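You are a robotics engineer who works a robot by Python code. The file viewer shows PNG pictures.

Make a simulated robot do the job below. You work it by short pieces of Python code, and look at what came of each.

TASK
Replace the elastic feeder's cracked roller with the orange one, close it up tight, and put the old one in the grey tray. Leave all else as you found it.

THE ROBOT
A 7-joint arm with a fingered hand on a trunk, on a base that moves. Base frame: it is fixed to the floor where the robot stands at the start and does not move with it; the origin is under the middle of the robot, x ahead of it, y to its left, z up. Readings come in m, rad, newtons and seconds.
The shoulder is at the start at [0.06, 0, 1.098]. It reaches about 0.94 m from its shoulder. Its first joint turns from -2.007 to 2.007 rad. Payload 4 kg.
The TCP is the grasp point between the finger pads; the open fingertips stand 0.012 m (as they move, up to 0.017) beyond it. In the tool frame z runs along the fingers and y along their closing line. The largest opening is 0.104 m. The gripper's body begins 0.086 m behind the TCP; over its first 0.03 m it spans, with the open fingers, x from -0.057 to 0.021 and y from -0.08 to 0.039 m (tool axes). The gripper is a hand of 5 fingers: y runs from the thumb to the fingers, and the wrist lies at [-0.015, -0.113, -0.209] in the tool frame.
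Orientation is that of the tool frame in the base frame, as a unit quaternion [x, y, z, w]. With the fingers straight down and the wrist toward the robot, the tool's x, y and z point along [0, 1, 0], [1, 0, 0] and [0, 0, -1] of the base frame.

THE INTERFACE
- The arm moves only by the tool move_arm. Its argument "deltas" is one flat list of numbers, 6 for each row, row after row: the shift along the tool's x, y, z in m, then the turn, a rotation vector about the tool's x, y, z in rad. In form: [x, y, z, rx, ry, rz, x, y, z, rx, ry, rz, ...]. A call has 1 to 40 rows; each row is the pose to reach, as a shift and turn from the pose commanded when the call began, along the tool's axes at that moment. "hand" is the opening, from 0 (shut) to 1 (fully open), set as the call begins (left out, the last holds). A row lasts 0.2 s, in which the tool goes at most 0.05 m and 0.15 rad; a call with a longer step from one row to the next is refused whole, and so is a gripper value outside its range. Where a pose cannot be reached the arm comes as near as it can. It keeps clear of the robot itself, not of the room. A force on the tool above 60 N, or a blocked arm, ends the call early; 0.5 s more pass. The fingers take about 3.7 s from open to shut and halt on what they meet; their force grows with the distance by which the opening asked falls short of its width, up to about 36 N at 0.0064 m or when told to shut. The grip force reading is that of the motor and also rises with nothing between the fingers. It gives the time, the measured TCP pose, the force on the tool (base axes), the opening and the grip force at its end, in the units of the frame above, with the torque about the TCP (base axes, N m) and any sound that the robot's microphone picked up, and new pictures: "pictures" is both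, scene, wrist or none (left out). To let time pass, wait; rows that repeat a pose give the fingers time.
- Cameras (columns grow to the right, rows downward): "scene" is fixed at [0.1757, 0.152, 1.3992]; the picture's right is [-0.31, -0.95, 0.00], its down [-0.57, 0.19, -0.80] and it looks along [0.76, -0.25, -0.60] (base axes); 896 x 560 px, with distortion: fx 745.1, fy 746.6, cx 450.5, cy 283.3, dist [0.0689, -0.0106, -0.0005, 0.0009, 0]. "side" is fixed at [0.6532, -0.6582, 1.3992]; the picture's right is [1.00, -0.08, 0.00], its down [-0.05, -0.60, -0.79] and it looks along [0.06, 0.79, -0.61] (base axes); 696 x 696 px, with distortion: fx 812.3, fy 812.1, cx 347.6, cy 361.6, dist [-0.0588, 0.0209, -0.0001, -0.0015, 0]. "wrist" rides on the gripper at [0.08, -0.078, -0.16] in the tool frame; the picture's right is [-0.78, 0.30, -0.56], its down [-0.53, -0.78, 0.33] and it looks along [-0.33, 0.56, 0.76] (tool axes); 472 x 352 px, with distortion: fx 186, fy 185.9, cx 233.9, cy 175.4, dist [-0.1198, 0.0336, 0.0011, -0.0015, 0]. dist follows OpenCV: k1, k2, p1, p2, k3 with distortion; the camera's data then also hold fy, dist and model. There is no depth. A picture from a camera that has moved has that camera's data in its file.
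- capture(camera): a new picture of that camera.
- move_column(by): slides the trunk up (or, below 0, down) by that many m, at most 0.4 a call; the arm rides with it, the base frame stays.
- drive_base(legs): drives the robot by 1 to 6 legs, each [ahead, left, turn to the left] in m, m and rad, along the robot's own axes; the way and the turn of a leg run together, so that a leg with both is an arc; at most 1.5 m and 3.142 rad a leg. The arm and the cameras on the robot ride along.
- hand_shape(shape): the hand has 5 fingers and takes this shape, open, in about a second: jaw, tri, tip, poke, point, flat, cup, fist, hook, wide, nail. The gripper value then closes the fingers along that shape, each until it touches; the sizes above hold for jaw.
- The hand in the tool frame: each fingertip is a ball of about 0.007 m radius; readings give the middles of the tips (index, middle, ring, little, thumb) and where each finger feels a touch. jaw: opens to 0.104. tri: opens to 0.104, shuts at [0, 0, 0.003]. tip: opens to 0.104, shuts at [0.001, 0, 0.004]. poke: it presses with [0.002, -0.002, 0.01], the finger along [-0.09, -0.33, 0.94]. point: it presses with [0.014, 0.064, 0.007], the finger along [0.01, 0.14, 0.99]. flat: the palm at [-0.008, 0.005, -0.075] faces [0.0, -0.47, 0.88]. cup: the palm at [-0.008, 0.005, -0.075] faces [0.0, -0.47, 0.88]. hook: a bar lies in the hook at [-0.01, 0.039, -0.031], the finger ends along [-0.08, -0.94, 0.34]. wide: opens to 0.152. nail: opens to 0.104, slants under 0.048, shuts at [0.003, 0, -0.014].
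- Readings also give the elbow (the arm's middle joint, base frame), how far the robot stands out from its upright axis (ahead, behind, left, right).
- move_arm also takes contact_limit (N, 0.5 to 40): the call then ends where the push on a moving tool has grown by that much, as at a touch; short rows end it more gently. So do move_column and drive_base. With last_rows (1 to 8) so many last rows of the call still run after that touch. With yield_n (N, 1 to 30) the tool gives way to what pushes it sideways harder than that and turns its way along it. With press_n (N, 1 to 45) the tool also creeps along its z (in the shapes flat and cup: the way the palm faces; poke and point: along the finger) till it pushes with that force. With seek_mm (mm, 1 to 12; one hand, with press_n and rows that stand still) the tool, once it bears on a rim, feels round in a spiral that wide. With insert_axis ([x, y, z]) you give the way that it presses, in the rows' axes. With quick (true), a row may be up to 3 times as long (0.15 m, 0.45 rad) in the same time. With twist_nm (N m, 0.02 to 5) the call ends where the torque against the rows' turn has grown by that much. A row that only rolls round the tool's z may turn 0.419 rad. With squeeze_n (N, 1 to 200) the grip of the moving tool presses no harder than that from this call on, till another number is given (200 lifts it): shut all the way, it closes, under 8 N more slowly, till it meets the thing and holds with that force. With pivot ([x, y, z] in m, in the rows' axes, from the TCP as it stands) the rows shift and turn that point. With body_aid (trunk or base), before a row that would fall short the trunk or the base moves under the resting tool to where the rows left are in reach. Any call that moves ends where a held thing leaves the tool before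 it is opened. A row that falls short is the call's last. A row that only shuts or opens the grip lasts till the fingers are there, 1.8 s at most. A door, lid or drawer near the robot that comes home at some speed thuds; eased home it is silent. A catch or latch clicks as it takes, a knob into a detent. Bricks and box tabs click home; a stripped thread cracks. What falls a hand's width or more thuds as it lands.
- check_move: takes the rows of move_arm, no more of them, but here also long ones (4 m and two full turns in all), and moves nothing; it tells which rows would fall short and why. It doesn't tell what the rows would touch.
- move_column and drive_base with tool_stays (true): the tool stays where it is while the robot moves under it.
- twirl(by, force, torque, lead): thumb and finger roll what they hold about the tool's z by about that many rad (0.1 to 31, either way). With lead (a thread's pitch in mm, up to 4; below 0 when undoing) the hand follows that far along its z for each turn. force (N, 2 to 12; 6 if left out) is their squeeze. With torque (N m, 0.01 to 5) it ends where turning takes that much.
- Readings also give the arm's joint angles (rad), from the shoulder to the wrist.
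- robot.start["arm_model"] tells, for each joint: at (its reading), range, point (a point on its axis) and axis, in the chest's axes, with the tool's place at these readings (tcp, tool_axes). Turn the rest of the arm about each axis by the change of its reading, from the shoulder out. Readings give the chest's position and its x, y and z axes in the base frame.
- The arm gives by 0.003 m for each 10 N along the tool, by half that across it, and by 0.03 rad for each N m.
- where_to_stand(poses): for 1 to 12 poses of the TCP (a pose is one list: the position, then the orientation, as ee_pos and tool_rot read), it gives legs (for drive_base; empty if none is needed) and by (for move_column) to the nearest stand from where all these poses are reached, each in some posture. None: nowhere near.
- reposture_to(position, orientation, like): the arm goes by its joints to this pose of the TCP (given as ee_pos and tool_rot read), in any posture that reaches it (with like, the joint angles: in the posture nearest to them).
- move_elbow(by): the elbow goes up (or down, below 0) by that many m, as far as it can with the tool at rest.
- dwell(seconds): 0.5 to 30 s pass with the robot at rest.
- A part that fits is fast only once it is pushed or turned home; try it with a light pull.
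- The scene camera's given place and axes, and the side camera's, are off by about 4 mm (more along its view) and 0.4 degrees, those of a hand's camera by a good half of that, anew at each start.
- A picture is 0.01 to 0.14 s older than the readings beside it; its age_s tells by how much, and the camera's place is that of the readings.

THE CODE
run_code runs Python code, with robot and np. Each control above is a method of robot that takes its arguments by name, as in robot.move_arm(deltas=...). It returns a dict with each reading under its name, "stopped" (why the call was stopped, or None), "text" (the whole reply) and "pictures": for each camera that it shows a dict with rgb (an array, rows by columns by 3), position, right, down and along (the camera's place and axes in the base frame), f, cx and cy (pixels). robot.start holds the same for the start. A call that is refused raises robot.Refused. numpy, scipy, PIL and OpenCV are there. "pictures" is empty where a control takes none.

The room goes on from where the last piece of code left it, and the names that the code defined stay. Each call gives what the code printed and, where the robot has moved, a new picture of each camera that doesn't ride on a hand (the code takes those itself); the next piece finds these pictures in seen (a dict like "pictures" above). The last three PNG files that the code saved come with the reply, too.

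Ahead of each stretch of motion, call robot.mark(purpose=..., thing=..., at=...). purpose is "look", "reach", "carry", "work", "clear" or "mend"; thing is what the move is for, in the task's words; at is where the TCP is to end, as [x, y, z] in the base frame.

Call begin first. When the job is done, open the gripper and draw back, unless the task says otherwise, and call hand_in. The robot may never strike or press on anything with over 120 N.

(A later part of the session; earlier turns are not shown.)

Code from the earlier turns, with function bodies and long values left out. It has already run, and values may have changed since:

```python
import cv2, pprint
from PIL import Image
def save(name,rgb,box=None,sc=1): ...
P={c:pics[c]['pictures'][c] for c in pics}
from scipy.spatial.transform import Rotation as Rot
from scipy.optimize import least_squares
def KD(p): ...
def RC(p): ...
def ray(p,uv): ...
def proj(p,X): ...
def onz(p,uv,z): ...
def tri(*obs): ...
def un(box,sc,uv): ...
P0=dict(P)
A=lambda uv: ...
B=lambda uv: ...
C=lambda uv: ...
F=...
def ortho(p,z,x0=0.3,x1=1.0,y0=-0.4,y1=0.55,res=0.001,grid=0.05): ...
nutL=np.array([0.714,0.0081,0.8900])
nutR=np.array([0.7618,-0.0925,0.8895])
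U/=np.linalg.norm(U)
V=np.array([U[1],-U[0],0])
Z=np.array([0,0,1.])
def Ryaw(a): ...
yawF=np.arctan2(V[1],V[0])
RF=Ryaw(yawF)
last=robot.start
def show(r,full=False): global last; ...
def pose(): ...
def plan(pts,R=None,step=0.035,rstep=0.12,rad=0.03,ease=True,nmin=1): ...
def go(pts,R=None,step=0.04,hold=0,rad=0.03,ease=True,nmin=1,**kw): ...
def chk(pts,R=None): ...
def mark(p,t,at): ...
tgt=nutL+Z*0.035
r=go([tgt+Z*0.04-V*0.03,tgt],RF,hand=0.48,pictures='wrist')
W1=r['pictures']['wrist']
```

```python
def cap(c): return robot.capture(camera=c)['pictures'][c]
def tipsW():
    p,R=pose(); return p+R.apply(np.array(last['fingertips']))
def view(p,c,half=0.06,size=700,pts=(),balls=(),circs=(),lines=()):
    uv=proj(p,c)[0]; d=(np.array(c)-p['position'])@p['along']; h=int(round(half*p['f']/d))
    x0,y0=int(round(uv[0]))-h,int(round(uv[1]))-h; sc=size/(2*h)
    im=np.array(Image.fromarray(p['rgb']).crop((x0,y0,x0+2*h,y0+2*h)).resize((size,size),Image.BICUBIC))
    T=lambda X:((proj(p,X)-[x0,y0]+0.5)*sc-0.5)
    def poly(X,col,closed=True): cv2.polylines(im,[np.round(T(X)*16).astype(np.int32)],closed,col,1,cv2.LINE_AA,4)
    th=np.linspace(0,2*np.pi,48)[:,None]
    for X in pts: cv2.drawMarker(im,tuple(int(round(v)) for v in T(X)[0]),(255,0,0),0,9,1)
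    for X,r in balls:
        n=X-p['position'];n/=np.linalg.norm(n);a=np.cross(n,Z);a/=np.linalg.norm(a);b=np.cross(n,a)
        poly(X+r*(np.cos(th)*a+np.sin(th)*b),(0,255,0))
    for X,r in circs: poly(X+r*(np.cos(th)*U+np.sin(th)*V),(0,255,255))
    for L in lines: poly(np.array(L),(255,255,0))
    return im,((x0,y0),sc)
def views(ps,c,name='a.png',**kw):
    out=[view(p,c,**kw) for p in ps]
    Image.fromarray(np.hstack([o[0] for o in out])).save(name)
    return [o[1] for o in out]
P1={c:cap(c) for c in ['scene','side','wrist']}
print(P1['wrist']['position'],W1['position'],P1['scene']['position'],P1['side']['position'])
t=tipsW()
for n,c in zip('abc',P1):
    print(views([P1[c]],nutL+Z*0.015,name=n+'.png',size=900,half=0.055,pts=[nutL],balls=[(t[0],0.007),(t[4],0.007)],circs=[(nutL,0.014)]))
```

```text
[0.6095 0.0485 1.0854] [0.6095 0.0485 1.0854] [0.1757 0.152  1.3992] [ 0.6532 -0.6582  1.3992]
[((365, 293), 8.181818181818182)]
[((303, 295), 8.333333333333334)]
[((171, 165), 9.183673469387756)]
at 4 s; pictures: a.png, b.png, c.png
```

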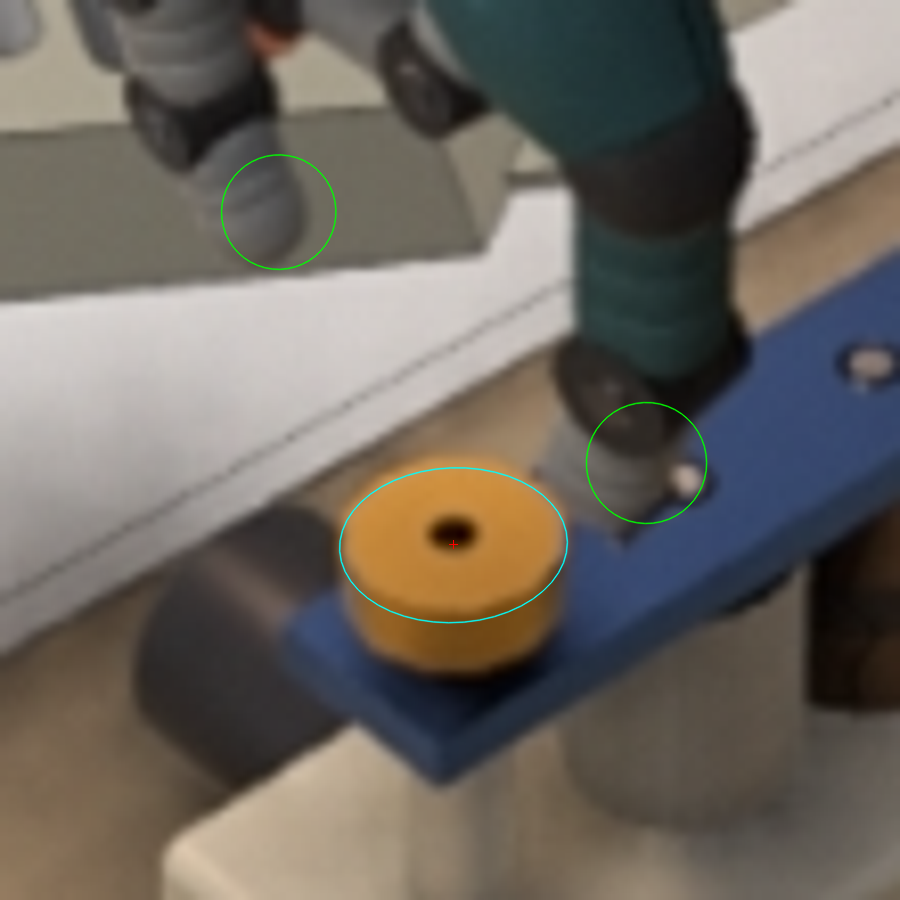

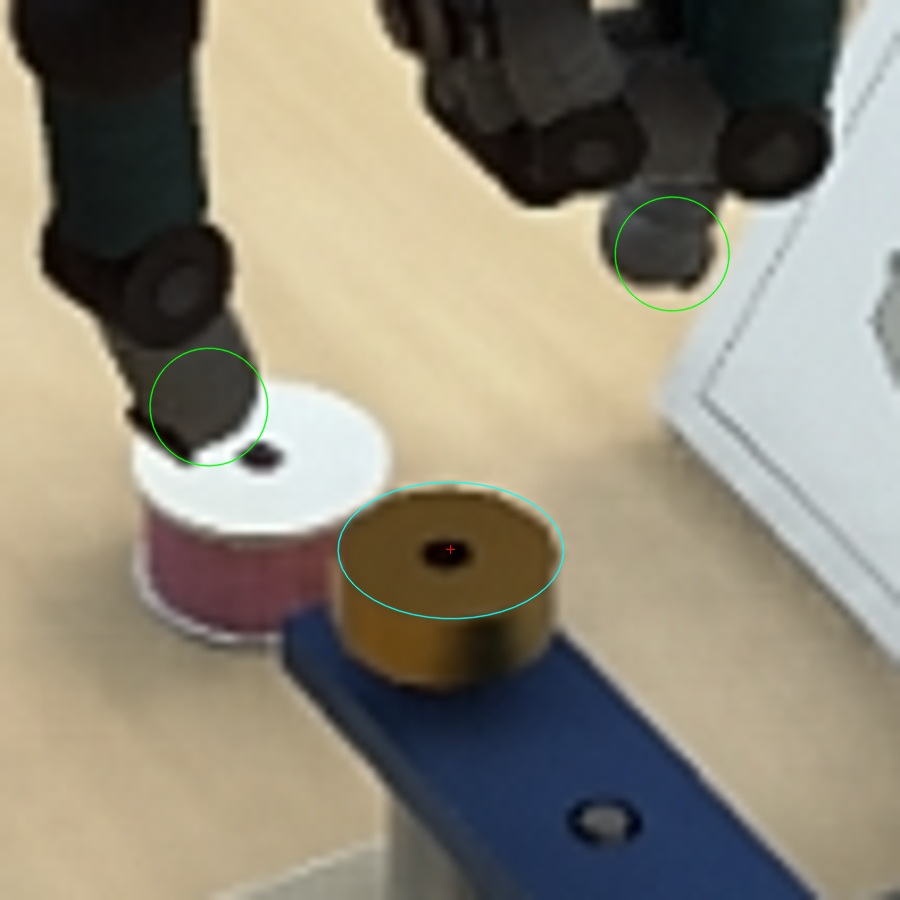

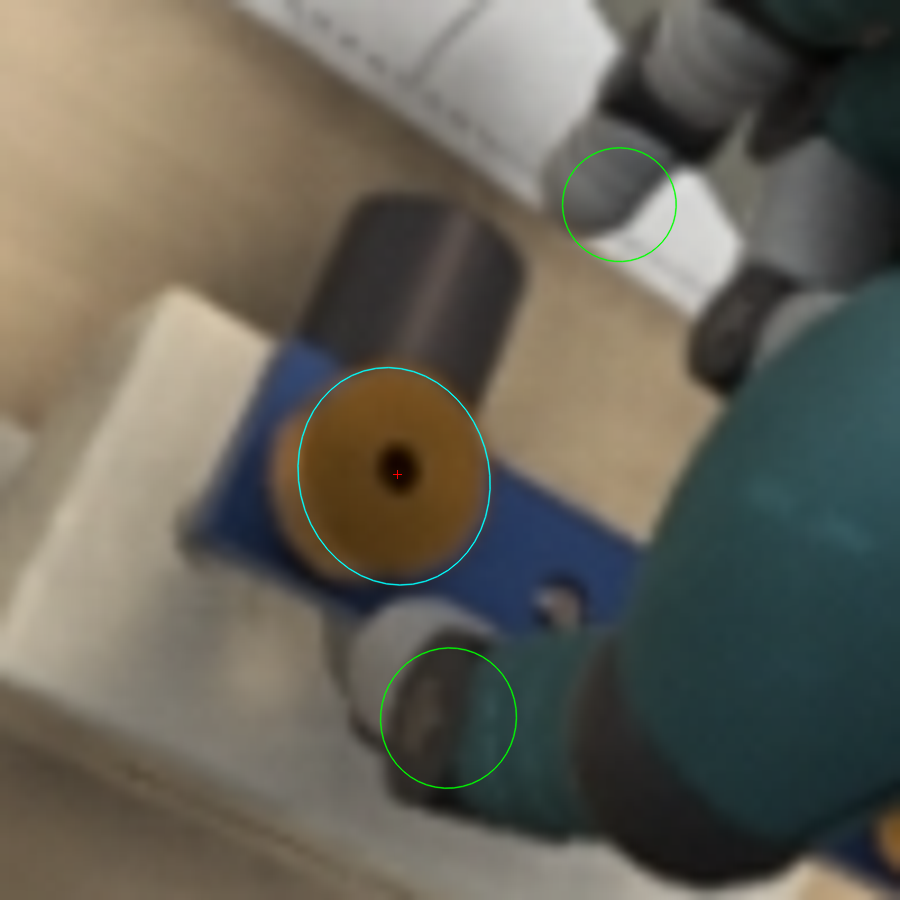

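```python
s=robot.start
t0=np.array(s['ee_pos'])+Rot.from_quat(s['tool_rot']).apply(np.array(s['fingertips']))
for n,c in zip('abc',P0):
    print(views([P0[c]],np.array(s['ee_pos']),name=n+'.png',size=1100,half=0.085,balls=[(x,0.007) for x in t0]))
```

```text
[((490, 316), 4.508196721311475)]
[((-9, 219), 5.555555555555555)]
[((147, 128), 6.626506024096385)]
at 4 s; pictures: a.png, b.png, c.png
```

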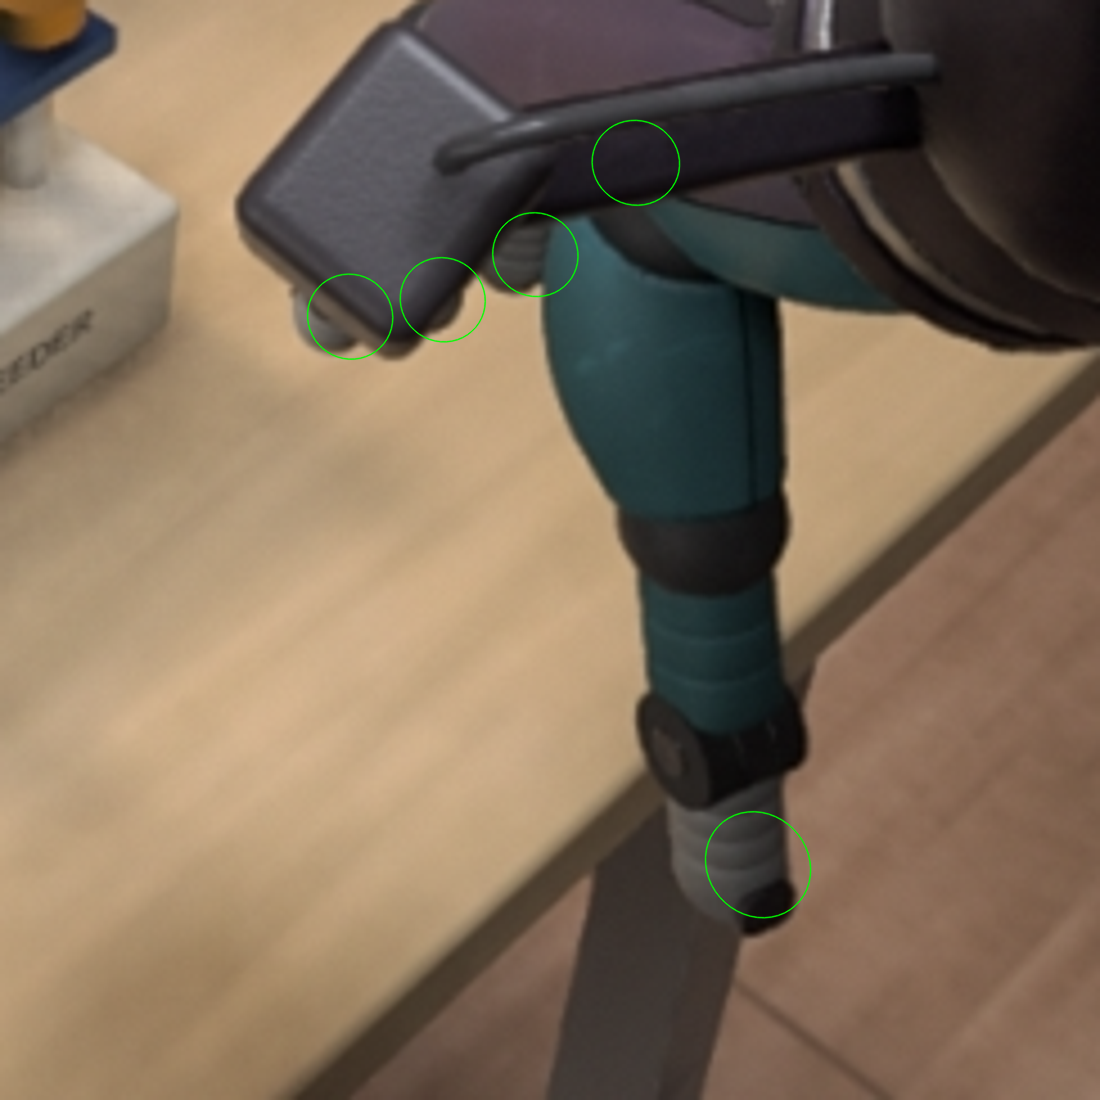

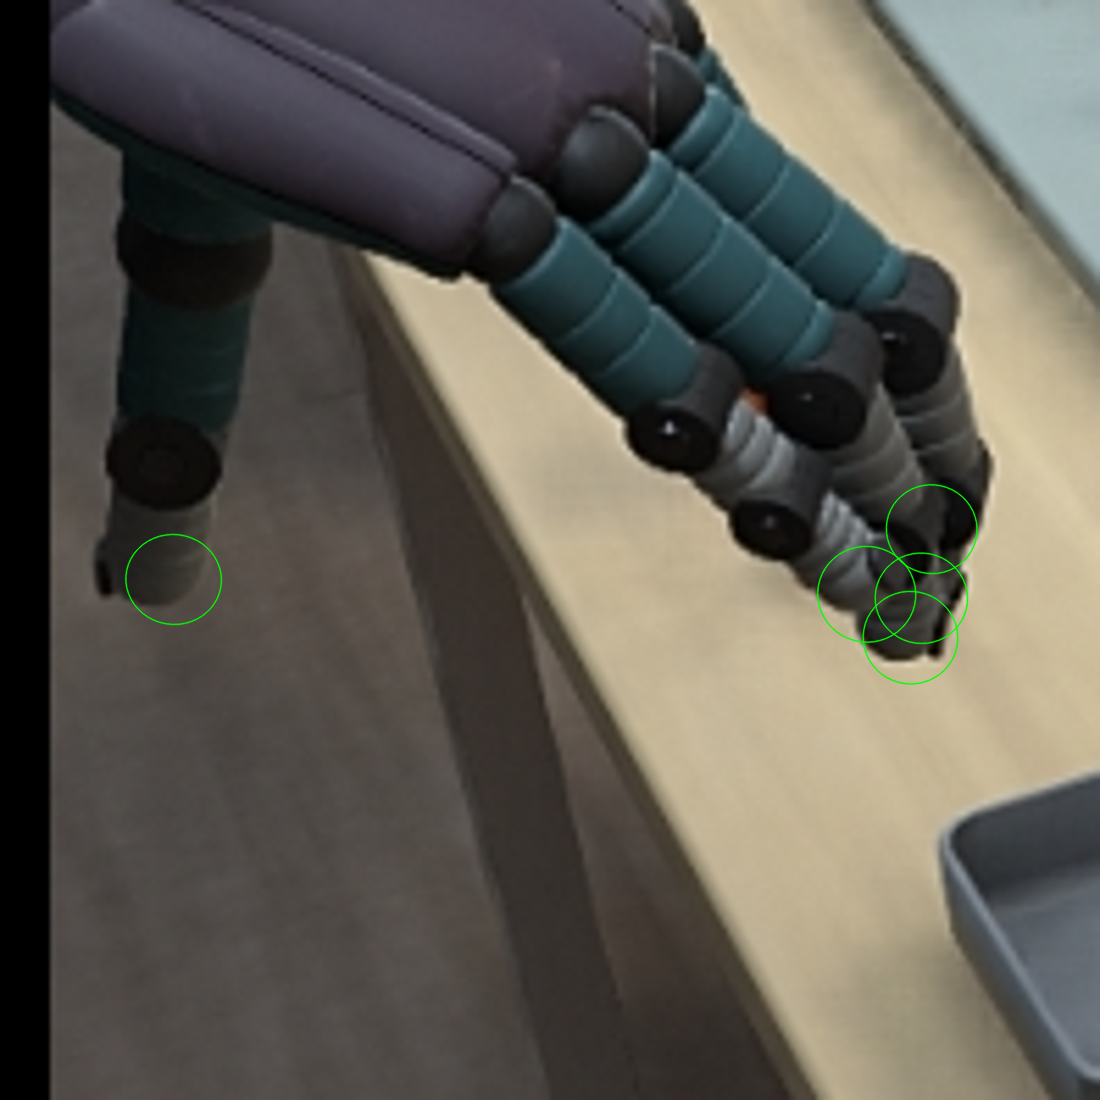

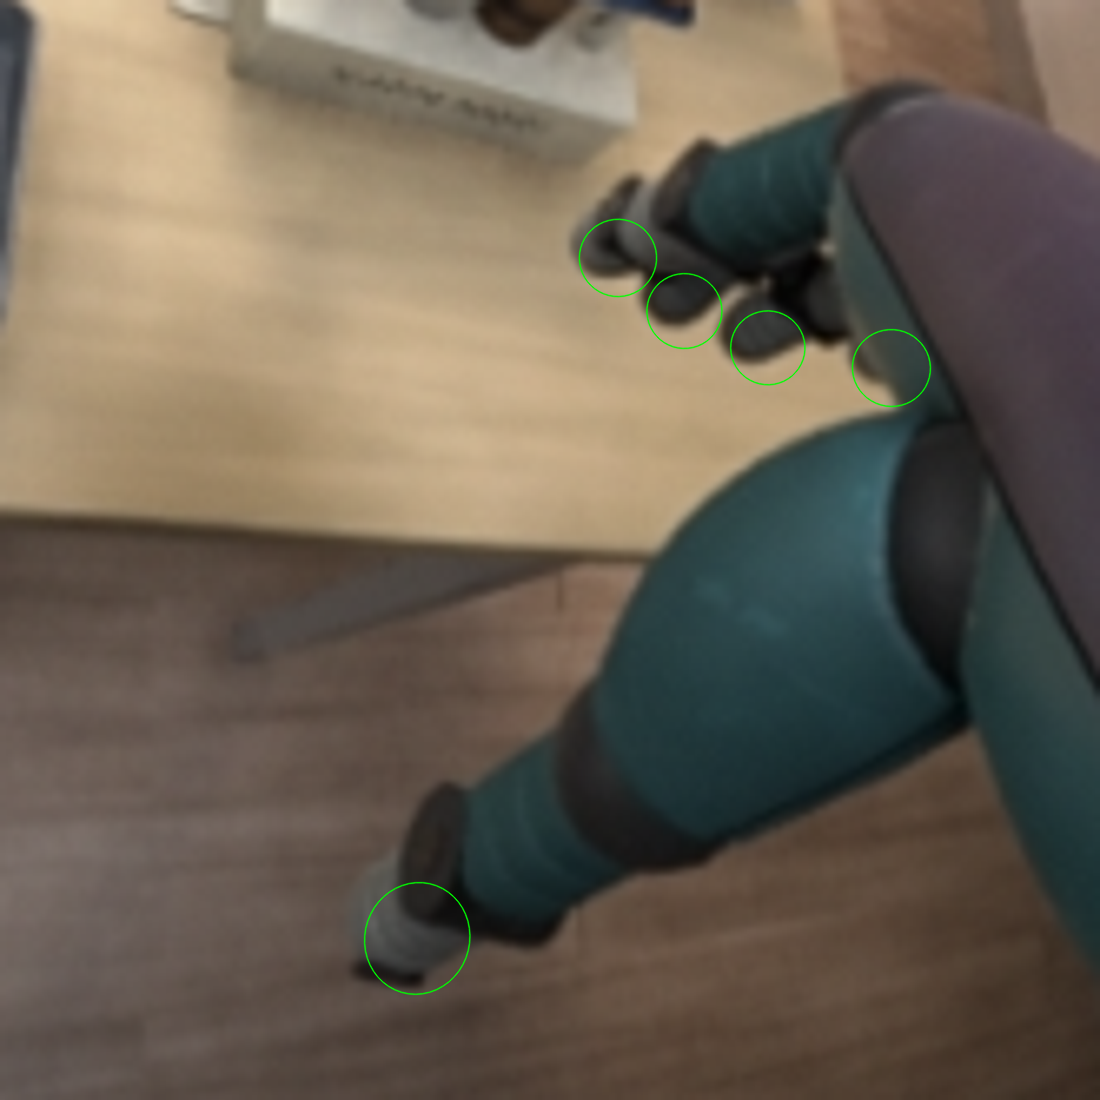

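```python
r1=dict(last); t1=tipsW()
save('a.png',P1['wrist']['rgb'],(100,115,300,290),6)
save('b.png',P0['wrist']['rgb'],(20,20,220,195),6)
save('c.png',P1['side']['rgb'],(90,240,350,440),5)
```

```text
at 4 s; pictures: a.png, b.png, c.png
```

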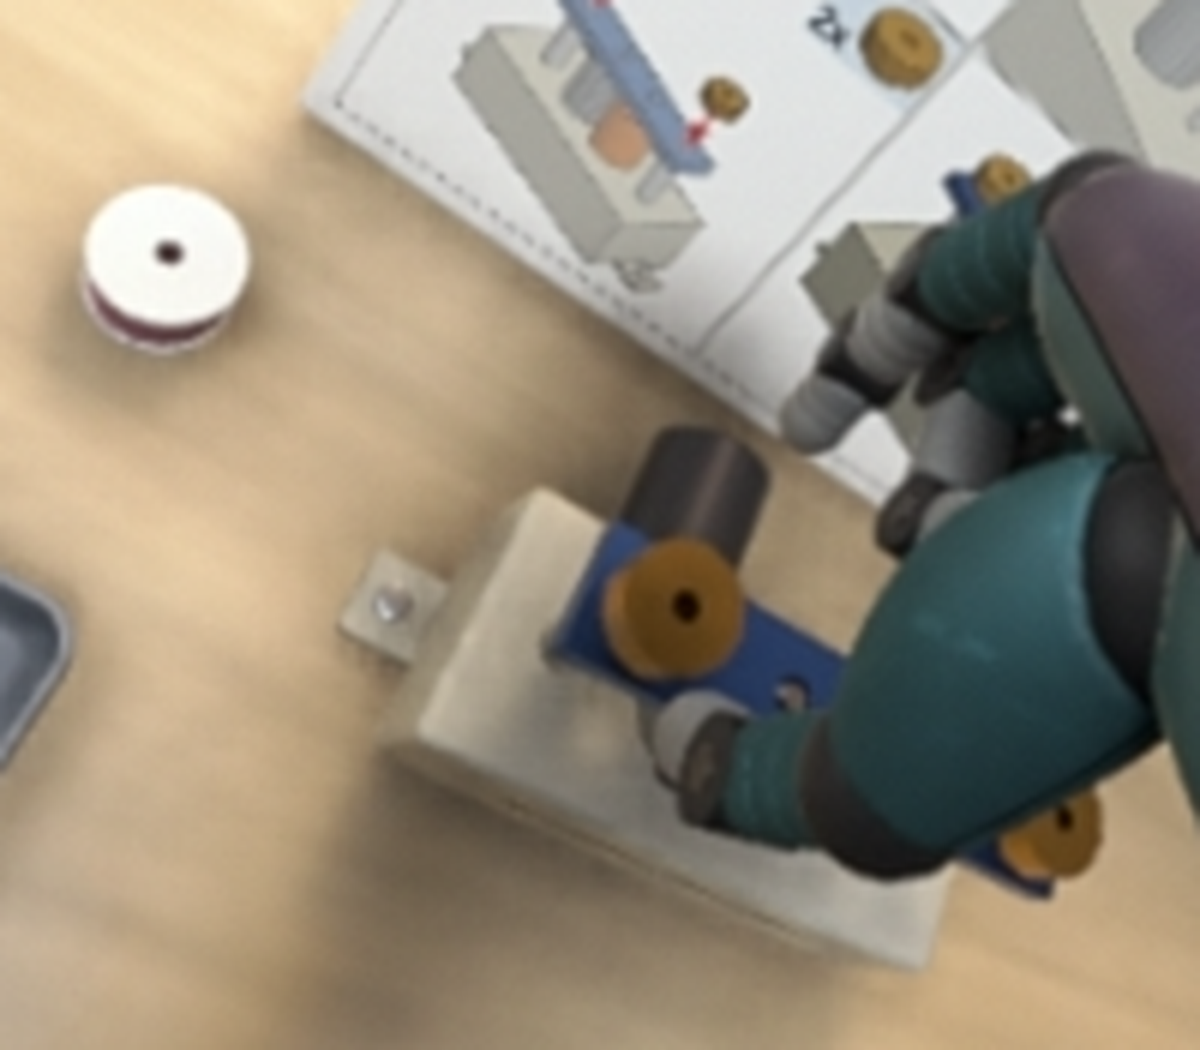

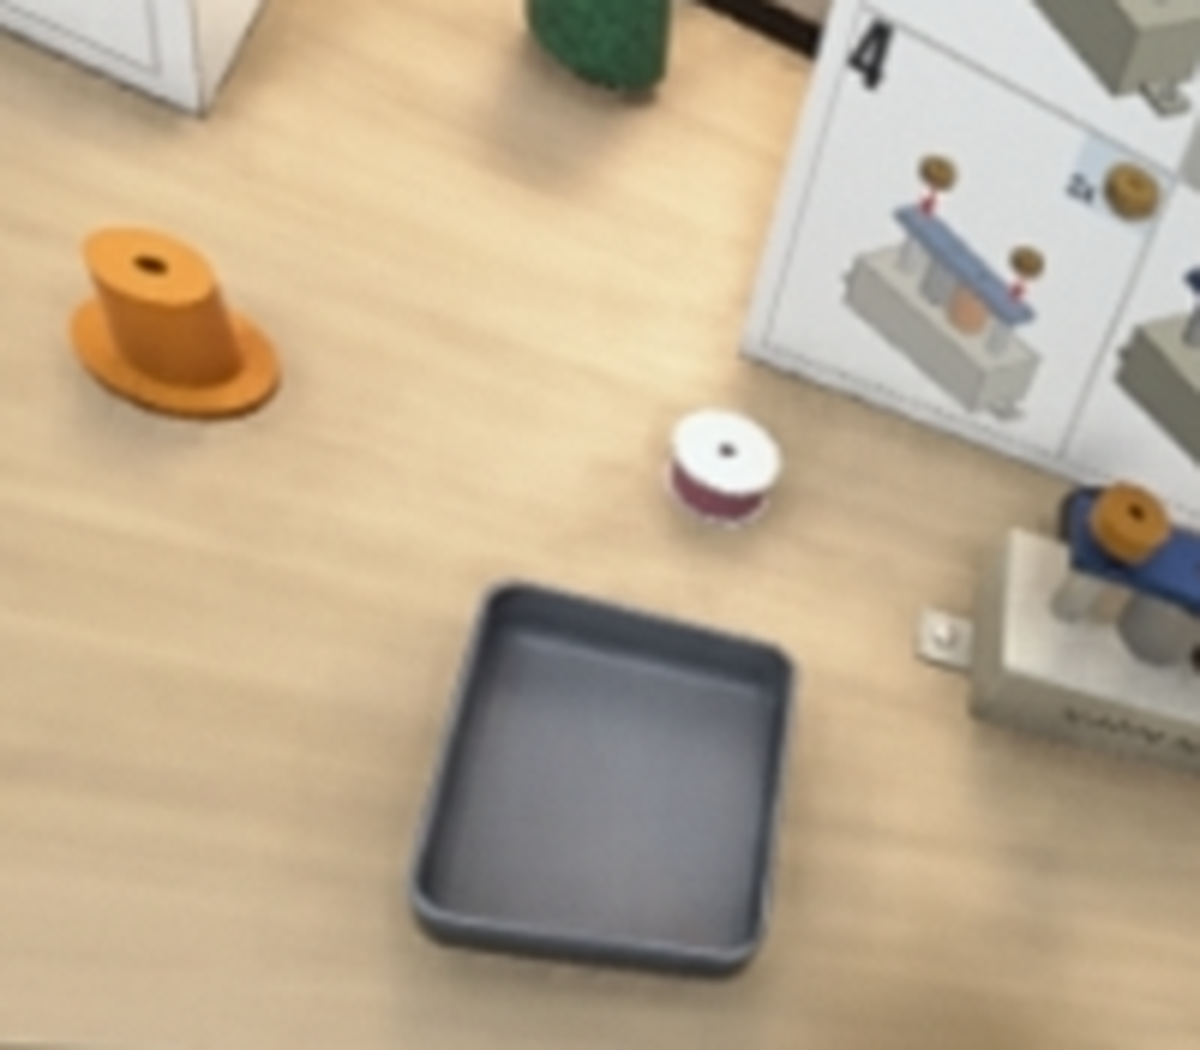

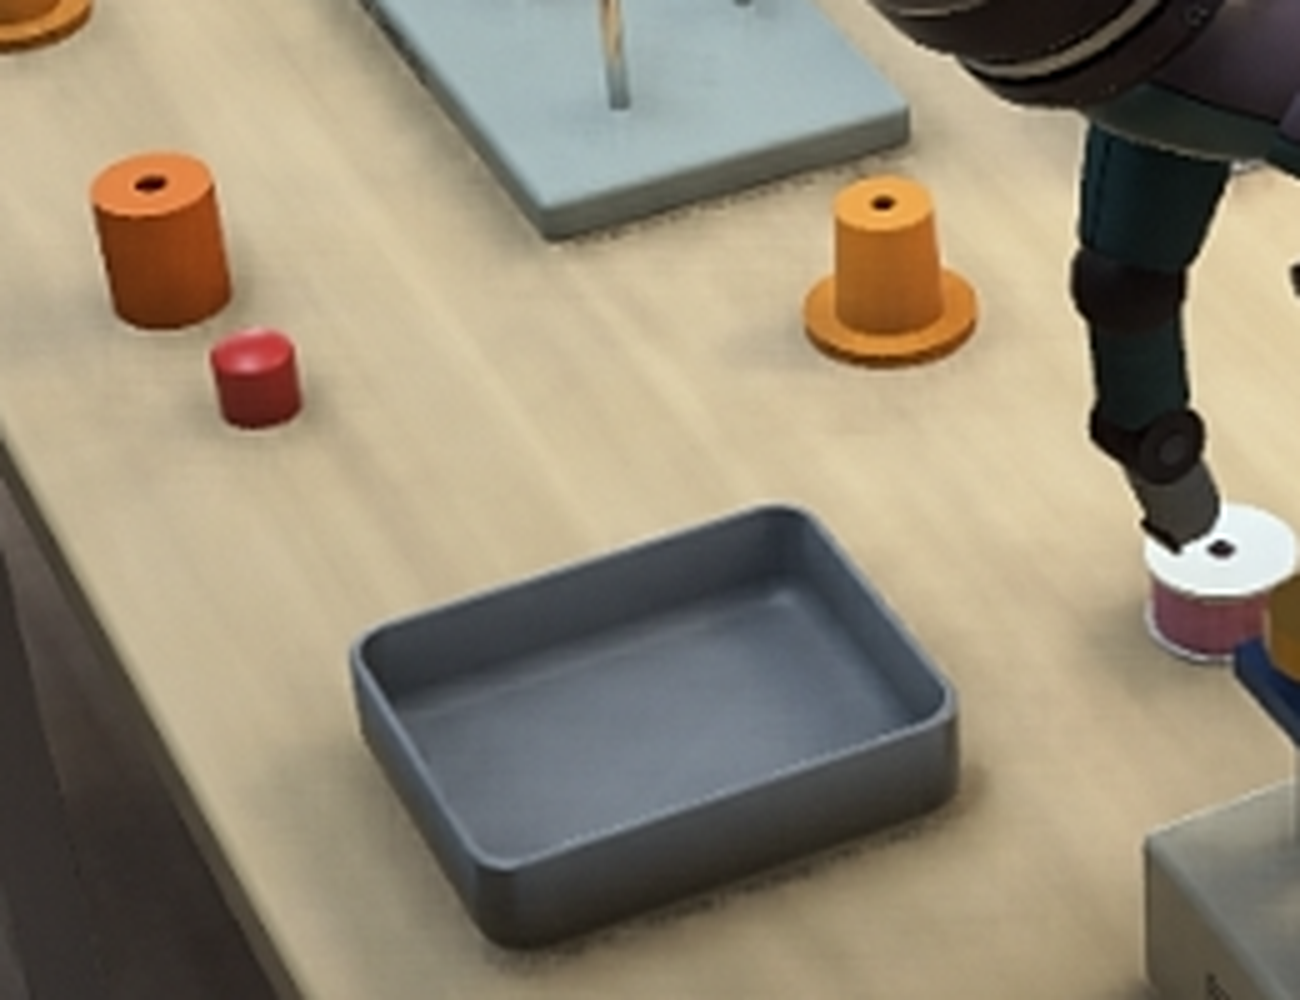

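```python
D1=lambda uv:(P1['wrist'],un((100,115),6,uv))
D0=lambda uv:(P0['wrist'],un((20,20),6,uv))
E=lambda uv:(P1['side'],un((90,240),5,uv))
G={k:list(F[k]) for k in ['nutL','nutR','shL','shR','bobbin','screwL']}
G['nutL']+=[D1((685,605))];G['nutR']+=[D1((1063,819))];G['bobbin']+=[D1((169,252)),D0((727,450))];G['screwL']+=[D1((393,604))]
G['holder']=[E((882,203)),D0((150,264)),(P0['scene'],un((0,280),2.5,(356,697)))]
G['green']=[(P0['scene'],un((0,280),2.5,(246,113))),(P1['wrist'],un((0,0),2.5,(428,49)))]
G['cardtopL']=[(P0['scene'],un((140,60),3,(7,324))),(P0['side'],(499,127.5))]
G['cardtopR']=[(P0['scene'],un((140,60),3,(950,22))),(P0['wrist'],un((0,0),2,(638,90))),(P1['wrist'],un((0,0),2.5,(1028,384)))]
SG={'cardtopL':1.0,'cardtopR':1.0,'green':0.6,'screwL':0.5}
K=[ # known points: (X, pic, uv, sigma)
(t1[0],P1['scene'],un((365,293),8.1818,(255,210)),0.8),(t1[4],P1['scene'],un((365,293),8.1818,(609,463)),1.0),
(t1[0],P1['side'],un((303,295),8.3333,(654,236)),0.6),(t1[4],P1['side'],un((303,295),8.3333,(197,390)),0.6),
(t1[0],P1['wrist'],un((171,165),9.1837,(597,184)),0.6),
(t0[4],P0['scene'],un((490,316),4.5082,(731,866)),1.2),(t0[0],P0['scene'],un((490,316),4.5082,(332,312)),1.2),
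(t0[4],P0['side'],un((-9,219),5.5556,(157,554)),0.8),(t0[2],P0['side'],un((-9,219),5.5556,(898,618)),0.8),
(t0[1],P0['wrist'],un((147,128),6.6265,(675,291)),0.6),(t0[2],P0['wrist'],un((147,128),6.6265,(755,329)),0.6),(t0[0],P0['wrist'],un((147,128),6.6265,(606,242)),0.6),
(t0[4],P0['wrist'],un((147,128),6.6265,(404,916)),1.0)]
def cname(p): return {745:'scene',812:'side',186:'wrist'}[int(p['f'])]
def corr(p,e=None):
    if p.get('cor'): return p
    e=(CAL if e is None else e)[cname(p)]
    R=RC(p); q=dict(p); q['position']=p['position']+R.T@e[:3]
    R2=Rot.from_rotvec(e[3:]).as_matrix()@R
    q['right'],q['down'],q['along']=R2; q['cor']=True; q['raw']=p
    return q
def BA(useK=True):
    names=list(G); X0=np.concatenate([tri(*G[n])[0] for n in names])
    sp={'scene':np.r_[.003,.003,.005,.005,.005,.005],'side':np.r_[.003,.003,.005,.005,.005,.005],'wrist':np.r_[.002,.002,.003,.003,.003,.003]}
    def unp(x): return {c:x[6*i:6*i+6] for i,c in enumerate(sp)},x[18:].reshape(-1,3)
    def res(x):
        e,X=unp(x); r=[e[c]/sp[c] for c in sp]
        for n,Xn in zip(names,X):
            for p,uv in G[n]: r.append((proj(corr(p,e),Xn)[0]-uv)/SG.get(n,0.3))
        if useK:
            for Xk,p,uv,s in K: r.append((proj(corr(p,e),Xk)[0]-uv)/s)
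        r.append([(X[0,2]-X[1,2])/0.0003])
        return np.concatenate(r)
    o=least_squares(res,np.r_[np.zeros(18),X0],x_scale=0.001)
    e,X=unp(o.x); print('cost',2*o.cost,'n',len(o.fun)-len(o.x)); print(e); print(np.round(o.fun,1))
    return e,dict(zip(names,X))
e,X=BA(False);pprint.pprint(X)
CAL,XX=BA(True);pprint.pprint(XX)
```

```text
cost 11.11622783681785 n 33
{'scene': array([ 0.0001,  0.0008,  0.0007,  0.0003, -0.001 ,  0.0069]), 'side': array([ 0.0009, -0.    ,  0.0037,  0.0036, -0.0033,  0.0024]), 'wrist': array([ 0.0019,  0.0006,  0.0005,  0.0032,  0.0003, -0.001 ])}
[ 0.   0.3  0.1  0.1 -0.2  1.4  0.3 -0.   0.7  0.7 -0.7  0.5  1.   0.3  0.2  1.1  0.1 -0.3 -0.3  0.3  0.2  0.2 -0.1  0.3  0.1  0.1  0.2  0.1 -0.2
 -0.3  0.   0.2  0.5 -0.3 -0.1 -0.3 -0.  -0.  -0.3  0.5 -0.2 -0.2 -0.1  0.   0.   0.3  0.4  0.   0.4 -0.1 -0.2  0.  -0.7 -0.2  0.2  0.1  0.9  0.1
 -0.5 -0.6 -0.3  0.2  0.2 -0.2 -0.1 -0.   0.   0.2  0.2 -0.2 -0.  -0.1 -0.   0.1 -0.2 -0.1 -0.4  0.4  0.2  0.2  0.4]
{'bobbin': array([0.7024, 0.1428, 0.8012]),
 'cardtopL': array([0.9018, 0.2348, 1.0426]),
 'cardtopR': array([ 1.0721, -0.1482,  1.0424]),
 'green': array([0.867 , 0.3127, 0.8882]),
 'holder': array([0.6199, 0.2833, 0.8171]),
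 'nutL': array([0.717 , 0.0059, 0.887 ]),
 'nutR': array([ 0.7642, -0.0952,  0.8869]),
 'screwL': array([0.7007, 0.0385, 0.7883]),
 'shL': array([ 0.7335, -0.0291,  0.872 ]),
 'shR': array([ 0.7478, -0.06  ,  0.8719])}
cost 25.993646432093882 n 59
{'scene': array([ 0.0021,  0.0007, -0.0003, -0.0003, -0.0007,  0.006 ]), 'side': array([-0.0016,  0.0005,  0.0023,  0.0023, -0.0041,  0.0042]), 'wrist': array([ 0.002 ,  0.0021, -0.0014,  0.0033, -0.0018, -0.0027])}
[ 0.7  0.2 -0.1 -0.1 -0.1  1.2 -0.5  0.2  0.5  0.5 -0.8  0.8  1.   1.  -0.5  1.1 -0.6 -0.9 -0.5  0.5  0.2  0.2  0.3  0.3  0.3  0.2  0.1  0.2 -0.4
 -0.2  0.1  0.1  0.9 -0.5 -0.2 -0.2 -0.1  0.   0.   0.5 -0.2 -0.1 -0.1  0.1  0.2  0.2  0.4 -0.1  0.6  0.  -0.8  0.  -0.4 -0.3  0.2  0.2  1.1  0.
 -0.5 -0.6 -0.2  0.1  0.2 -0.3 -0.   0.1  0.   0.2  0.2 -0.2 -0.1 -0.2 -0.1  0.2 -0.1 -0.1 -0.5  0.4  0.3  0.  -0.  -0.8  1.3 -0.7  0.9 -0.4 -0.7
 -0.9  0.5 -0.5  0.3 -0.3 -0.2  0.7 -0.1  0.6 -0.1  0.1 -1.1  1.1 -0.3  0.7 -0.5  0.1 -0.1 -0.4  0.5]
{'bobbin': array([0.7007, 0.1414, 0.8033]),
 'cardtopL': array([0.8992, 0.233 , 1.0449]),
 'cardtopR': array([ 1.0688, -0.1494,  1.0445]),
 'green': array([0.866 , 0.3111, 0.8897]),
 'holder': array([0.6182, 0.2816, 0.8193]),
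 'nutL': array([0.7151, 0.0047, 0.8888]),
 'nutR': array([ 0.7622, -0.0963,  0.8887]),
 'screwL': array([0.6991, 0.0373, 0.7902]),
 'shL': array([ 0.7316, -0.0303,  0.8738]),
 'shR': array([ 0.746 , -0.0612,  0.8738])}
at 4 s; pictures: none, as the robot has not moved
```

```python
nutL,nutR,shL,shR=[XX[k] for k in['nutL','nutR','shL','shR']]
U=nutL-nutR;U[2]=0;print(np.linalg.norm(U));U/=np.linalg.norm(U); V=np.array([U[1],-U[0],0])
yawF=np.arctan2(V[1],V[0]); RF=Ryaw(yawF); print(np.degrees(yawF))
CF=(nutL+nutR)/2;CF[2]=0
def fz(u,v,z): return CF+U*u+V*v+Z*z
def uvz(X): return np.array([(X-CF)@U,(X-CF)@V,X[2]])
def ctri(*o): return tri(*[(corr(p),uv) for p,uv in o])
for k in F: 
    X,e=ctri(*F[k]);print(k,uvz(X),e)
def rect(c,a,b,u=None,v=None):
    u=U if u is None else u; v=V if v is None else v
    return [c+u*a+v*b,c-u*a+v*b,c-u*a-v*b,c+u*a-v*b]
circ=[(n-Z*d,0.014) for n in (nutL,nutR) for d in (0,0.011)]+[(np.r_[shR[:2],0.824],0.015)]
for n,c in zip('ab',P0):
    views([corr(P0[c])],fz(0,0,0.86),name=n+'.png',size=1100,half=0.07,circs=circ,lines=[rect(fz(0,0,z),0.071,0.015) for z in (0.8738,0.8668)])
```

```text
0.11144524949240177
24.975217007769213
nutL [ 0.0558 -0.      0.8889] [0.0002, 0.0001, 0.0002]
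nutR [-0.0557  0.0001  0.8886] [0.0001, 0.0, 0.0001]
shL [0.0171 0.0003 0.8738] [0.0002, 0.0001, 0.0003]
shR [-0.017   0.0001  0.8737] [0.0002, 0.0, 0.0002]
plNL [ 0.0705 -0.0147  0.8735] [0.0, 0.0]
plNR [-0.0712 -0.0146  0.8735] [0.0001, 0.0001]
boxNL [ 0.0772 -0.0332  0.8231] [0.0005, 0.0003, 0.0005]
boxNR [-0.0774 -0.0324  0.8233] [0.0007, 0.0008, 0.0014]
boxNLb [ 0.0771 -0.033   0.7818] [0.0006, 0.0006]
boxNRb [-0.0782 -0.0323  0.7813] [0.0006, 0.0006]
bobbin [0.1859 0.0445 0.8033] [0.0001, 0.0001]
screwL [ 0.0945 -0.0042  0.7947] [0.0003, 0.0003]
cardL [0.1878 0.115  0.7834] [0.0008, 0.0008]
at 4 s; pictures: a.png, b.png
```

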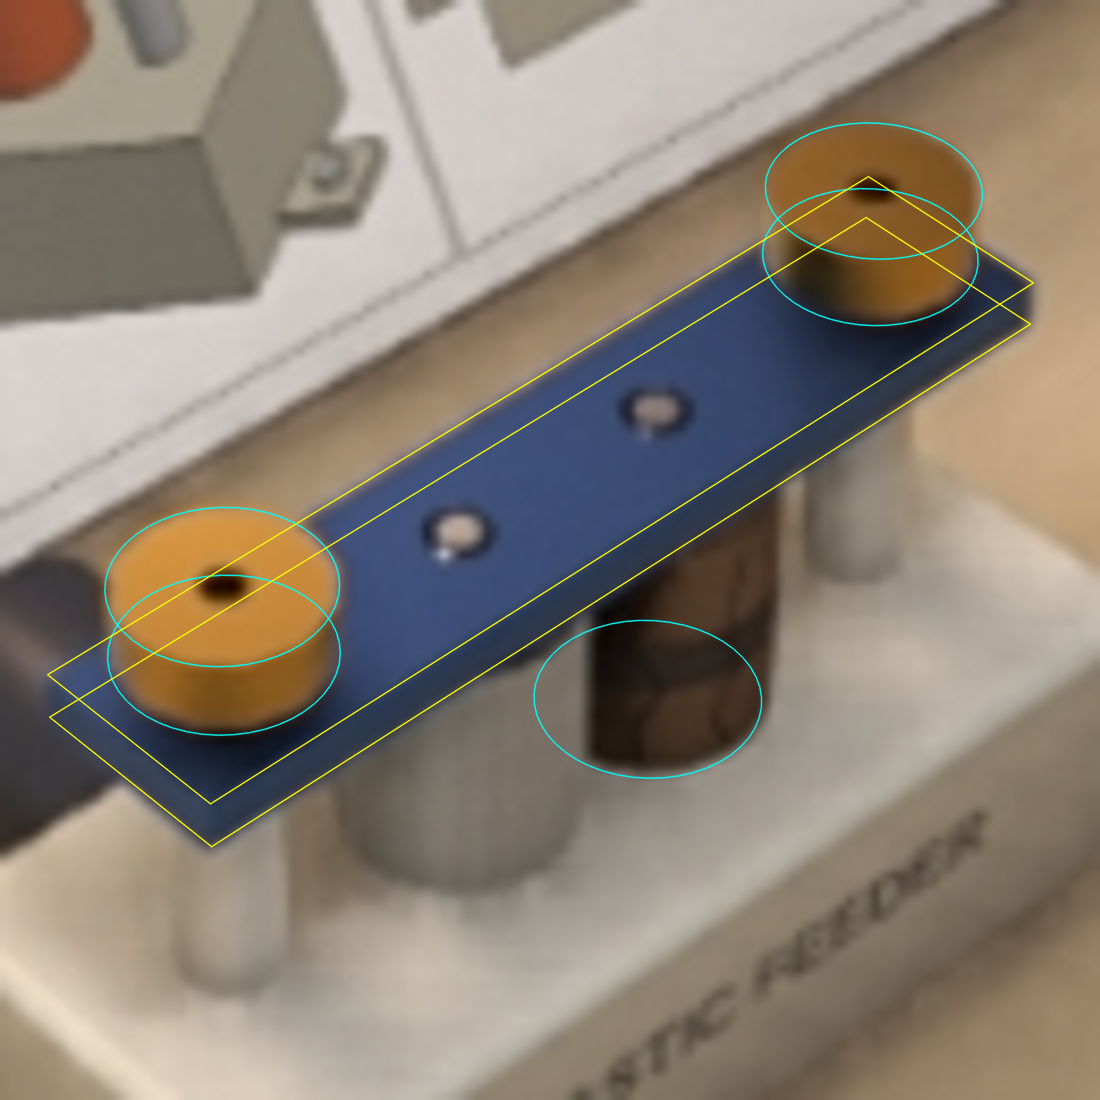

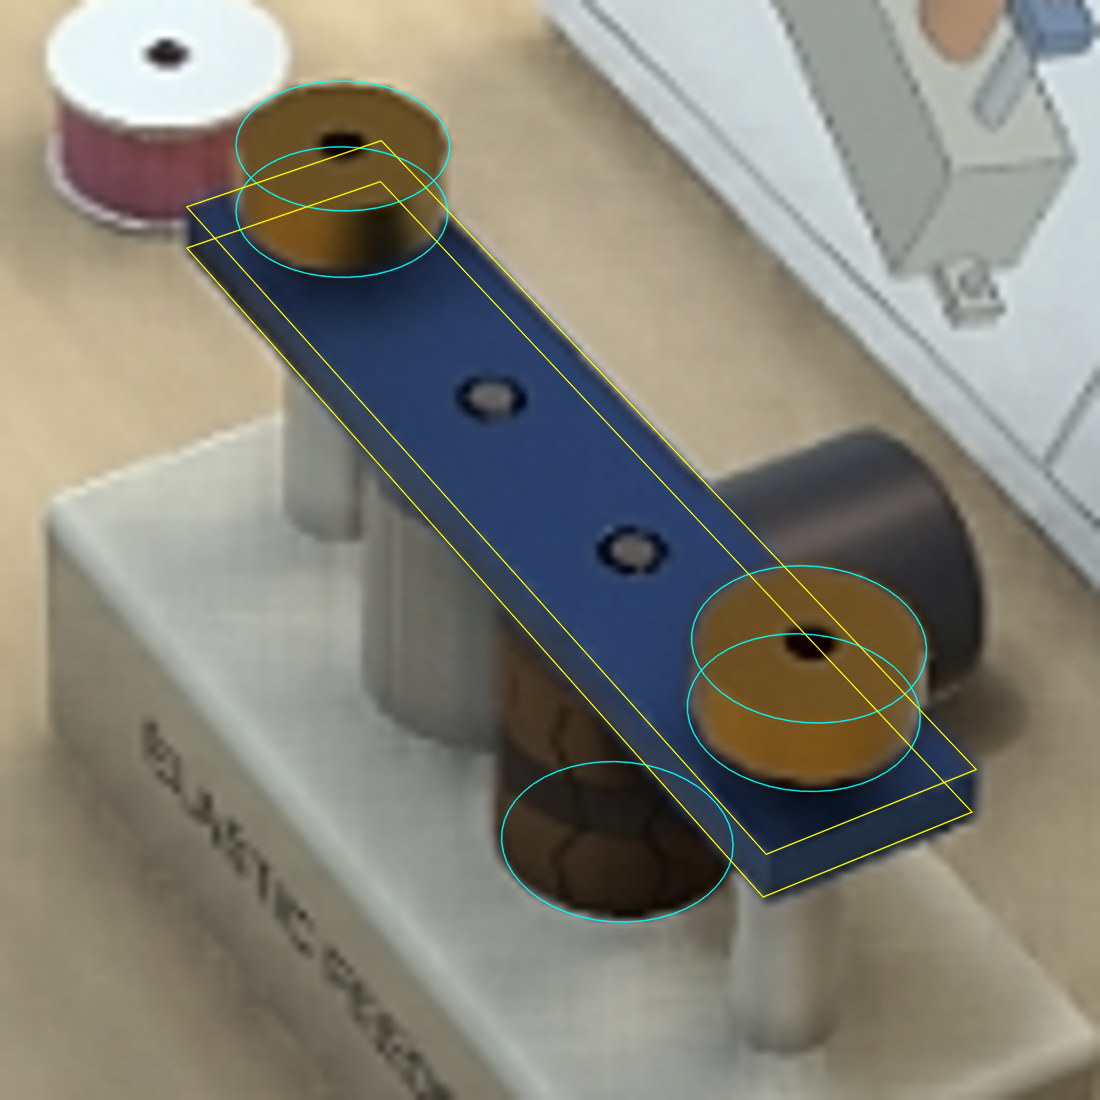

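```python
r=robot.check_move(deltas=[0,0,0,0,0,0]);print(r);print(tipsW())
print(last.keys())
```

```text
{'stopped': None, 'text': 'every row is in reach\nfingertips at the last pose, as now bent (base frame): [[0.743, 0.022, 0.922], [0.715, -0.001, 0.973], [0.718, -0.017, 0.981], [0.722, -0.027, 0.988], [0.684, -0.006, 0.923]]', 'every row is in reach': '', 'fingertips at the last pose, as now bent (base frame)': [[0.743, 0.022, 0.922], [0.715, -0.001, 0.973], [0.718, -0.017, 0.981], [0.722, -0.027, 0.988], [0.684, -0.006, 0.923]], 'pictures': {}}
[[ 0.7422  0.0213  0.924 ]
 [ 0.7156 -0.0014  0.9746]
 [ 0.7184 -0.0184  0.9829]
 [ 0.7219 -0.0289  0.99  ]
 [ 0.6836 -0.0073  0.9248]]
dict_keys(['stopped', 'text', 't', 'ee_pos', 'tool_rot', 'force', 'ft_torque', 'finger_gap', 'grip_force', 'shape', 'fingertips', 'joint angles', 'elbow', "joints allow a turn about the tool's z of", 'trunk travel left (down, up)', 'robot x, y, heading', 'stands out', 'chest position', 'chest axes', 'pictures'])
at 4 s; pictures: scene, side
```

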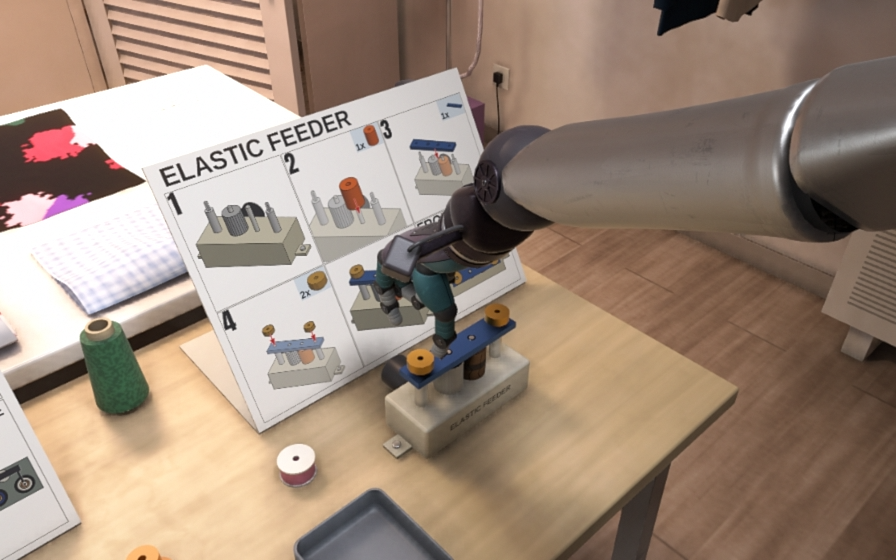

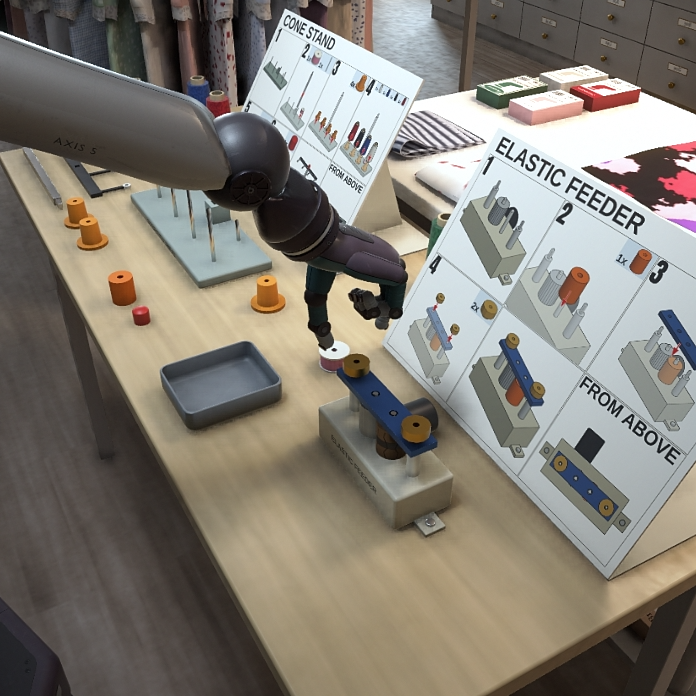

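```python
import time
_rng=np.random.default_rng(0)
def cmdpose(n=10):
    p0,R0=np.array(last['ee_pos']),Rot.from_quat(last['tool_rot'])
    ft=np.array(last['fingertips']);A_=[];B_=[]
    for i in range(n):
        d=np.array([0.09*(-1)**i,-0.06+0.06*(-1)**(i//2),-0.06+0.06*(-1)**(i//4)])+_rng.uniform(-.003,.003,3)
        r=robot.check_move(deltas=[float(x) for x in np.r_[d,0,0,0]])
        if 'every row is in reach' not in r: continue
        A_.append(ft+d);B_.append(r['fingertips at the last pose, as now bent (base frame)'])
    A_=np.vstack(A_);B_=np.vstack(B_)
    R,_=Rot.align_vectors(B_-B_.mean(0),A_-A_.mean(0))
    return B_.mean(0)-R.apply(A_.mean(0)),R
t_=time.time()
for i in range(3):
    p,R=cmdpose();print(p,R.as_quat(),time.time()-t_)
def meas(): return np.array(last['ee_pos']),Rot.from_quat(last['tool_rot'])
def tipsW():
    p,R=meas(); return p+R.apply(np.array(last['fingertips']))
pose=cmdpose
def st(Rref=None):
    Rref=RF if Rref is None else Rref
    p,R=meas();pc,Rc=cmdpose()
    print('meas uvz',uvz(p),'rot',(Rref.inv()*R).as_rotvec(),'| cmd',uvz(pc),(Rref.inv()*Rc).as_rotvec(),'| F uvz',np.array([U,V,Z])@last['force'])
gL=fz(0.0557-0.0003,0.0003,0.8873)
mark('reach','left thumb nut of the elastic feeder',gL)
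r=go([gL],RF,step=0.015,hand=0.38,pictures='wrist');st()
def look(c,half=0.04,size=620,name='a.png',tips=(0,4),**kw):
    global Q
    Q={k:corr(cap(k)) for k in ['scene','side','wrist']}
    t=tipsW()
    o=views(list(Q.values()),c,name=name,half=half,size=size,balls=[(t[i],0.007) for i in tips],**kw)
    global QV,QS
    QV=dict(zip(Q,o));QS=size
def ob(k,uv):
    i=list(Q).index(k); return (Q[k],un(QV[k][0],QV[k][1],(uv[0]-i*QS,uv[1])))
look(nutL,circs=[(nutL,0.014)])
```

```text
[0.7138 0.0085 0.926 ] [0.534  0.8455 0.0004 0.0017] 1.2999885082244873
[0.7137 0.0085 0.9259] [ 0.5341  0.8454 -0.0001  0.0011] 2.5983493328094482
[0.7138 0.0084 0.9259] [0.5341 0.8454 0.0006 0.0016] 3.864013671875
t: 5.6
ee_pos: [0.7168, 0.005, 0.8887]
tool_rot: [0.537, 0.844, -0.001, 0.002]
force: [0.1, 0.4, -0.2]
ft_torque: [0.02, -0.01, -0.01]
finger_gap: 0.0368
grip_force: 0.0
fingertips: [[-0.0003, 0.0267, 0.004], [-0.0094, -0.0044, -0.0472], [-0.0254, -0.0068, -0.055], [-0.0365, -0.0081, -0.062], [-0.0005, -0.028, 0.0023]]
joint angles: [0.506, 1.056, 0.721, 1.285, -0.536, 0.422, -0.272]
joints allow a turn about the tool's z of: [2.443, -1.222]
meas uvz [0.0553 0.0016 0.8887] rot [-0.0005 -0.0044 -0.0016] | cmd [0.056  0.0005 0.8872] [-0.0002  0.0018 -0.0003] | F uvz [ 0.3204  0.2595 -0.2   ]
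at 6 s; pictures: scene, side, a.png
```

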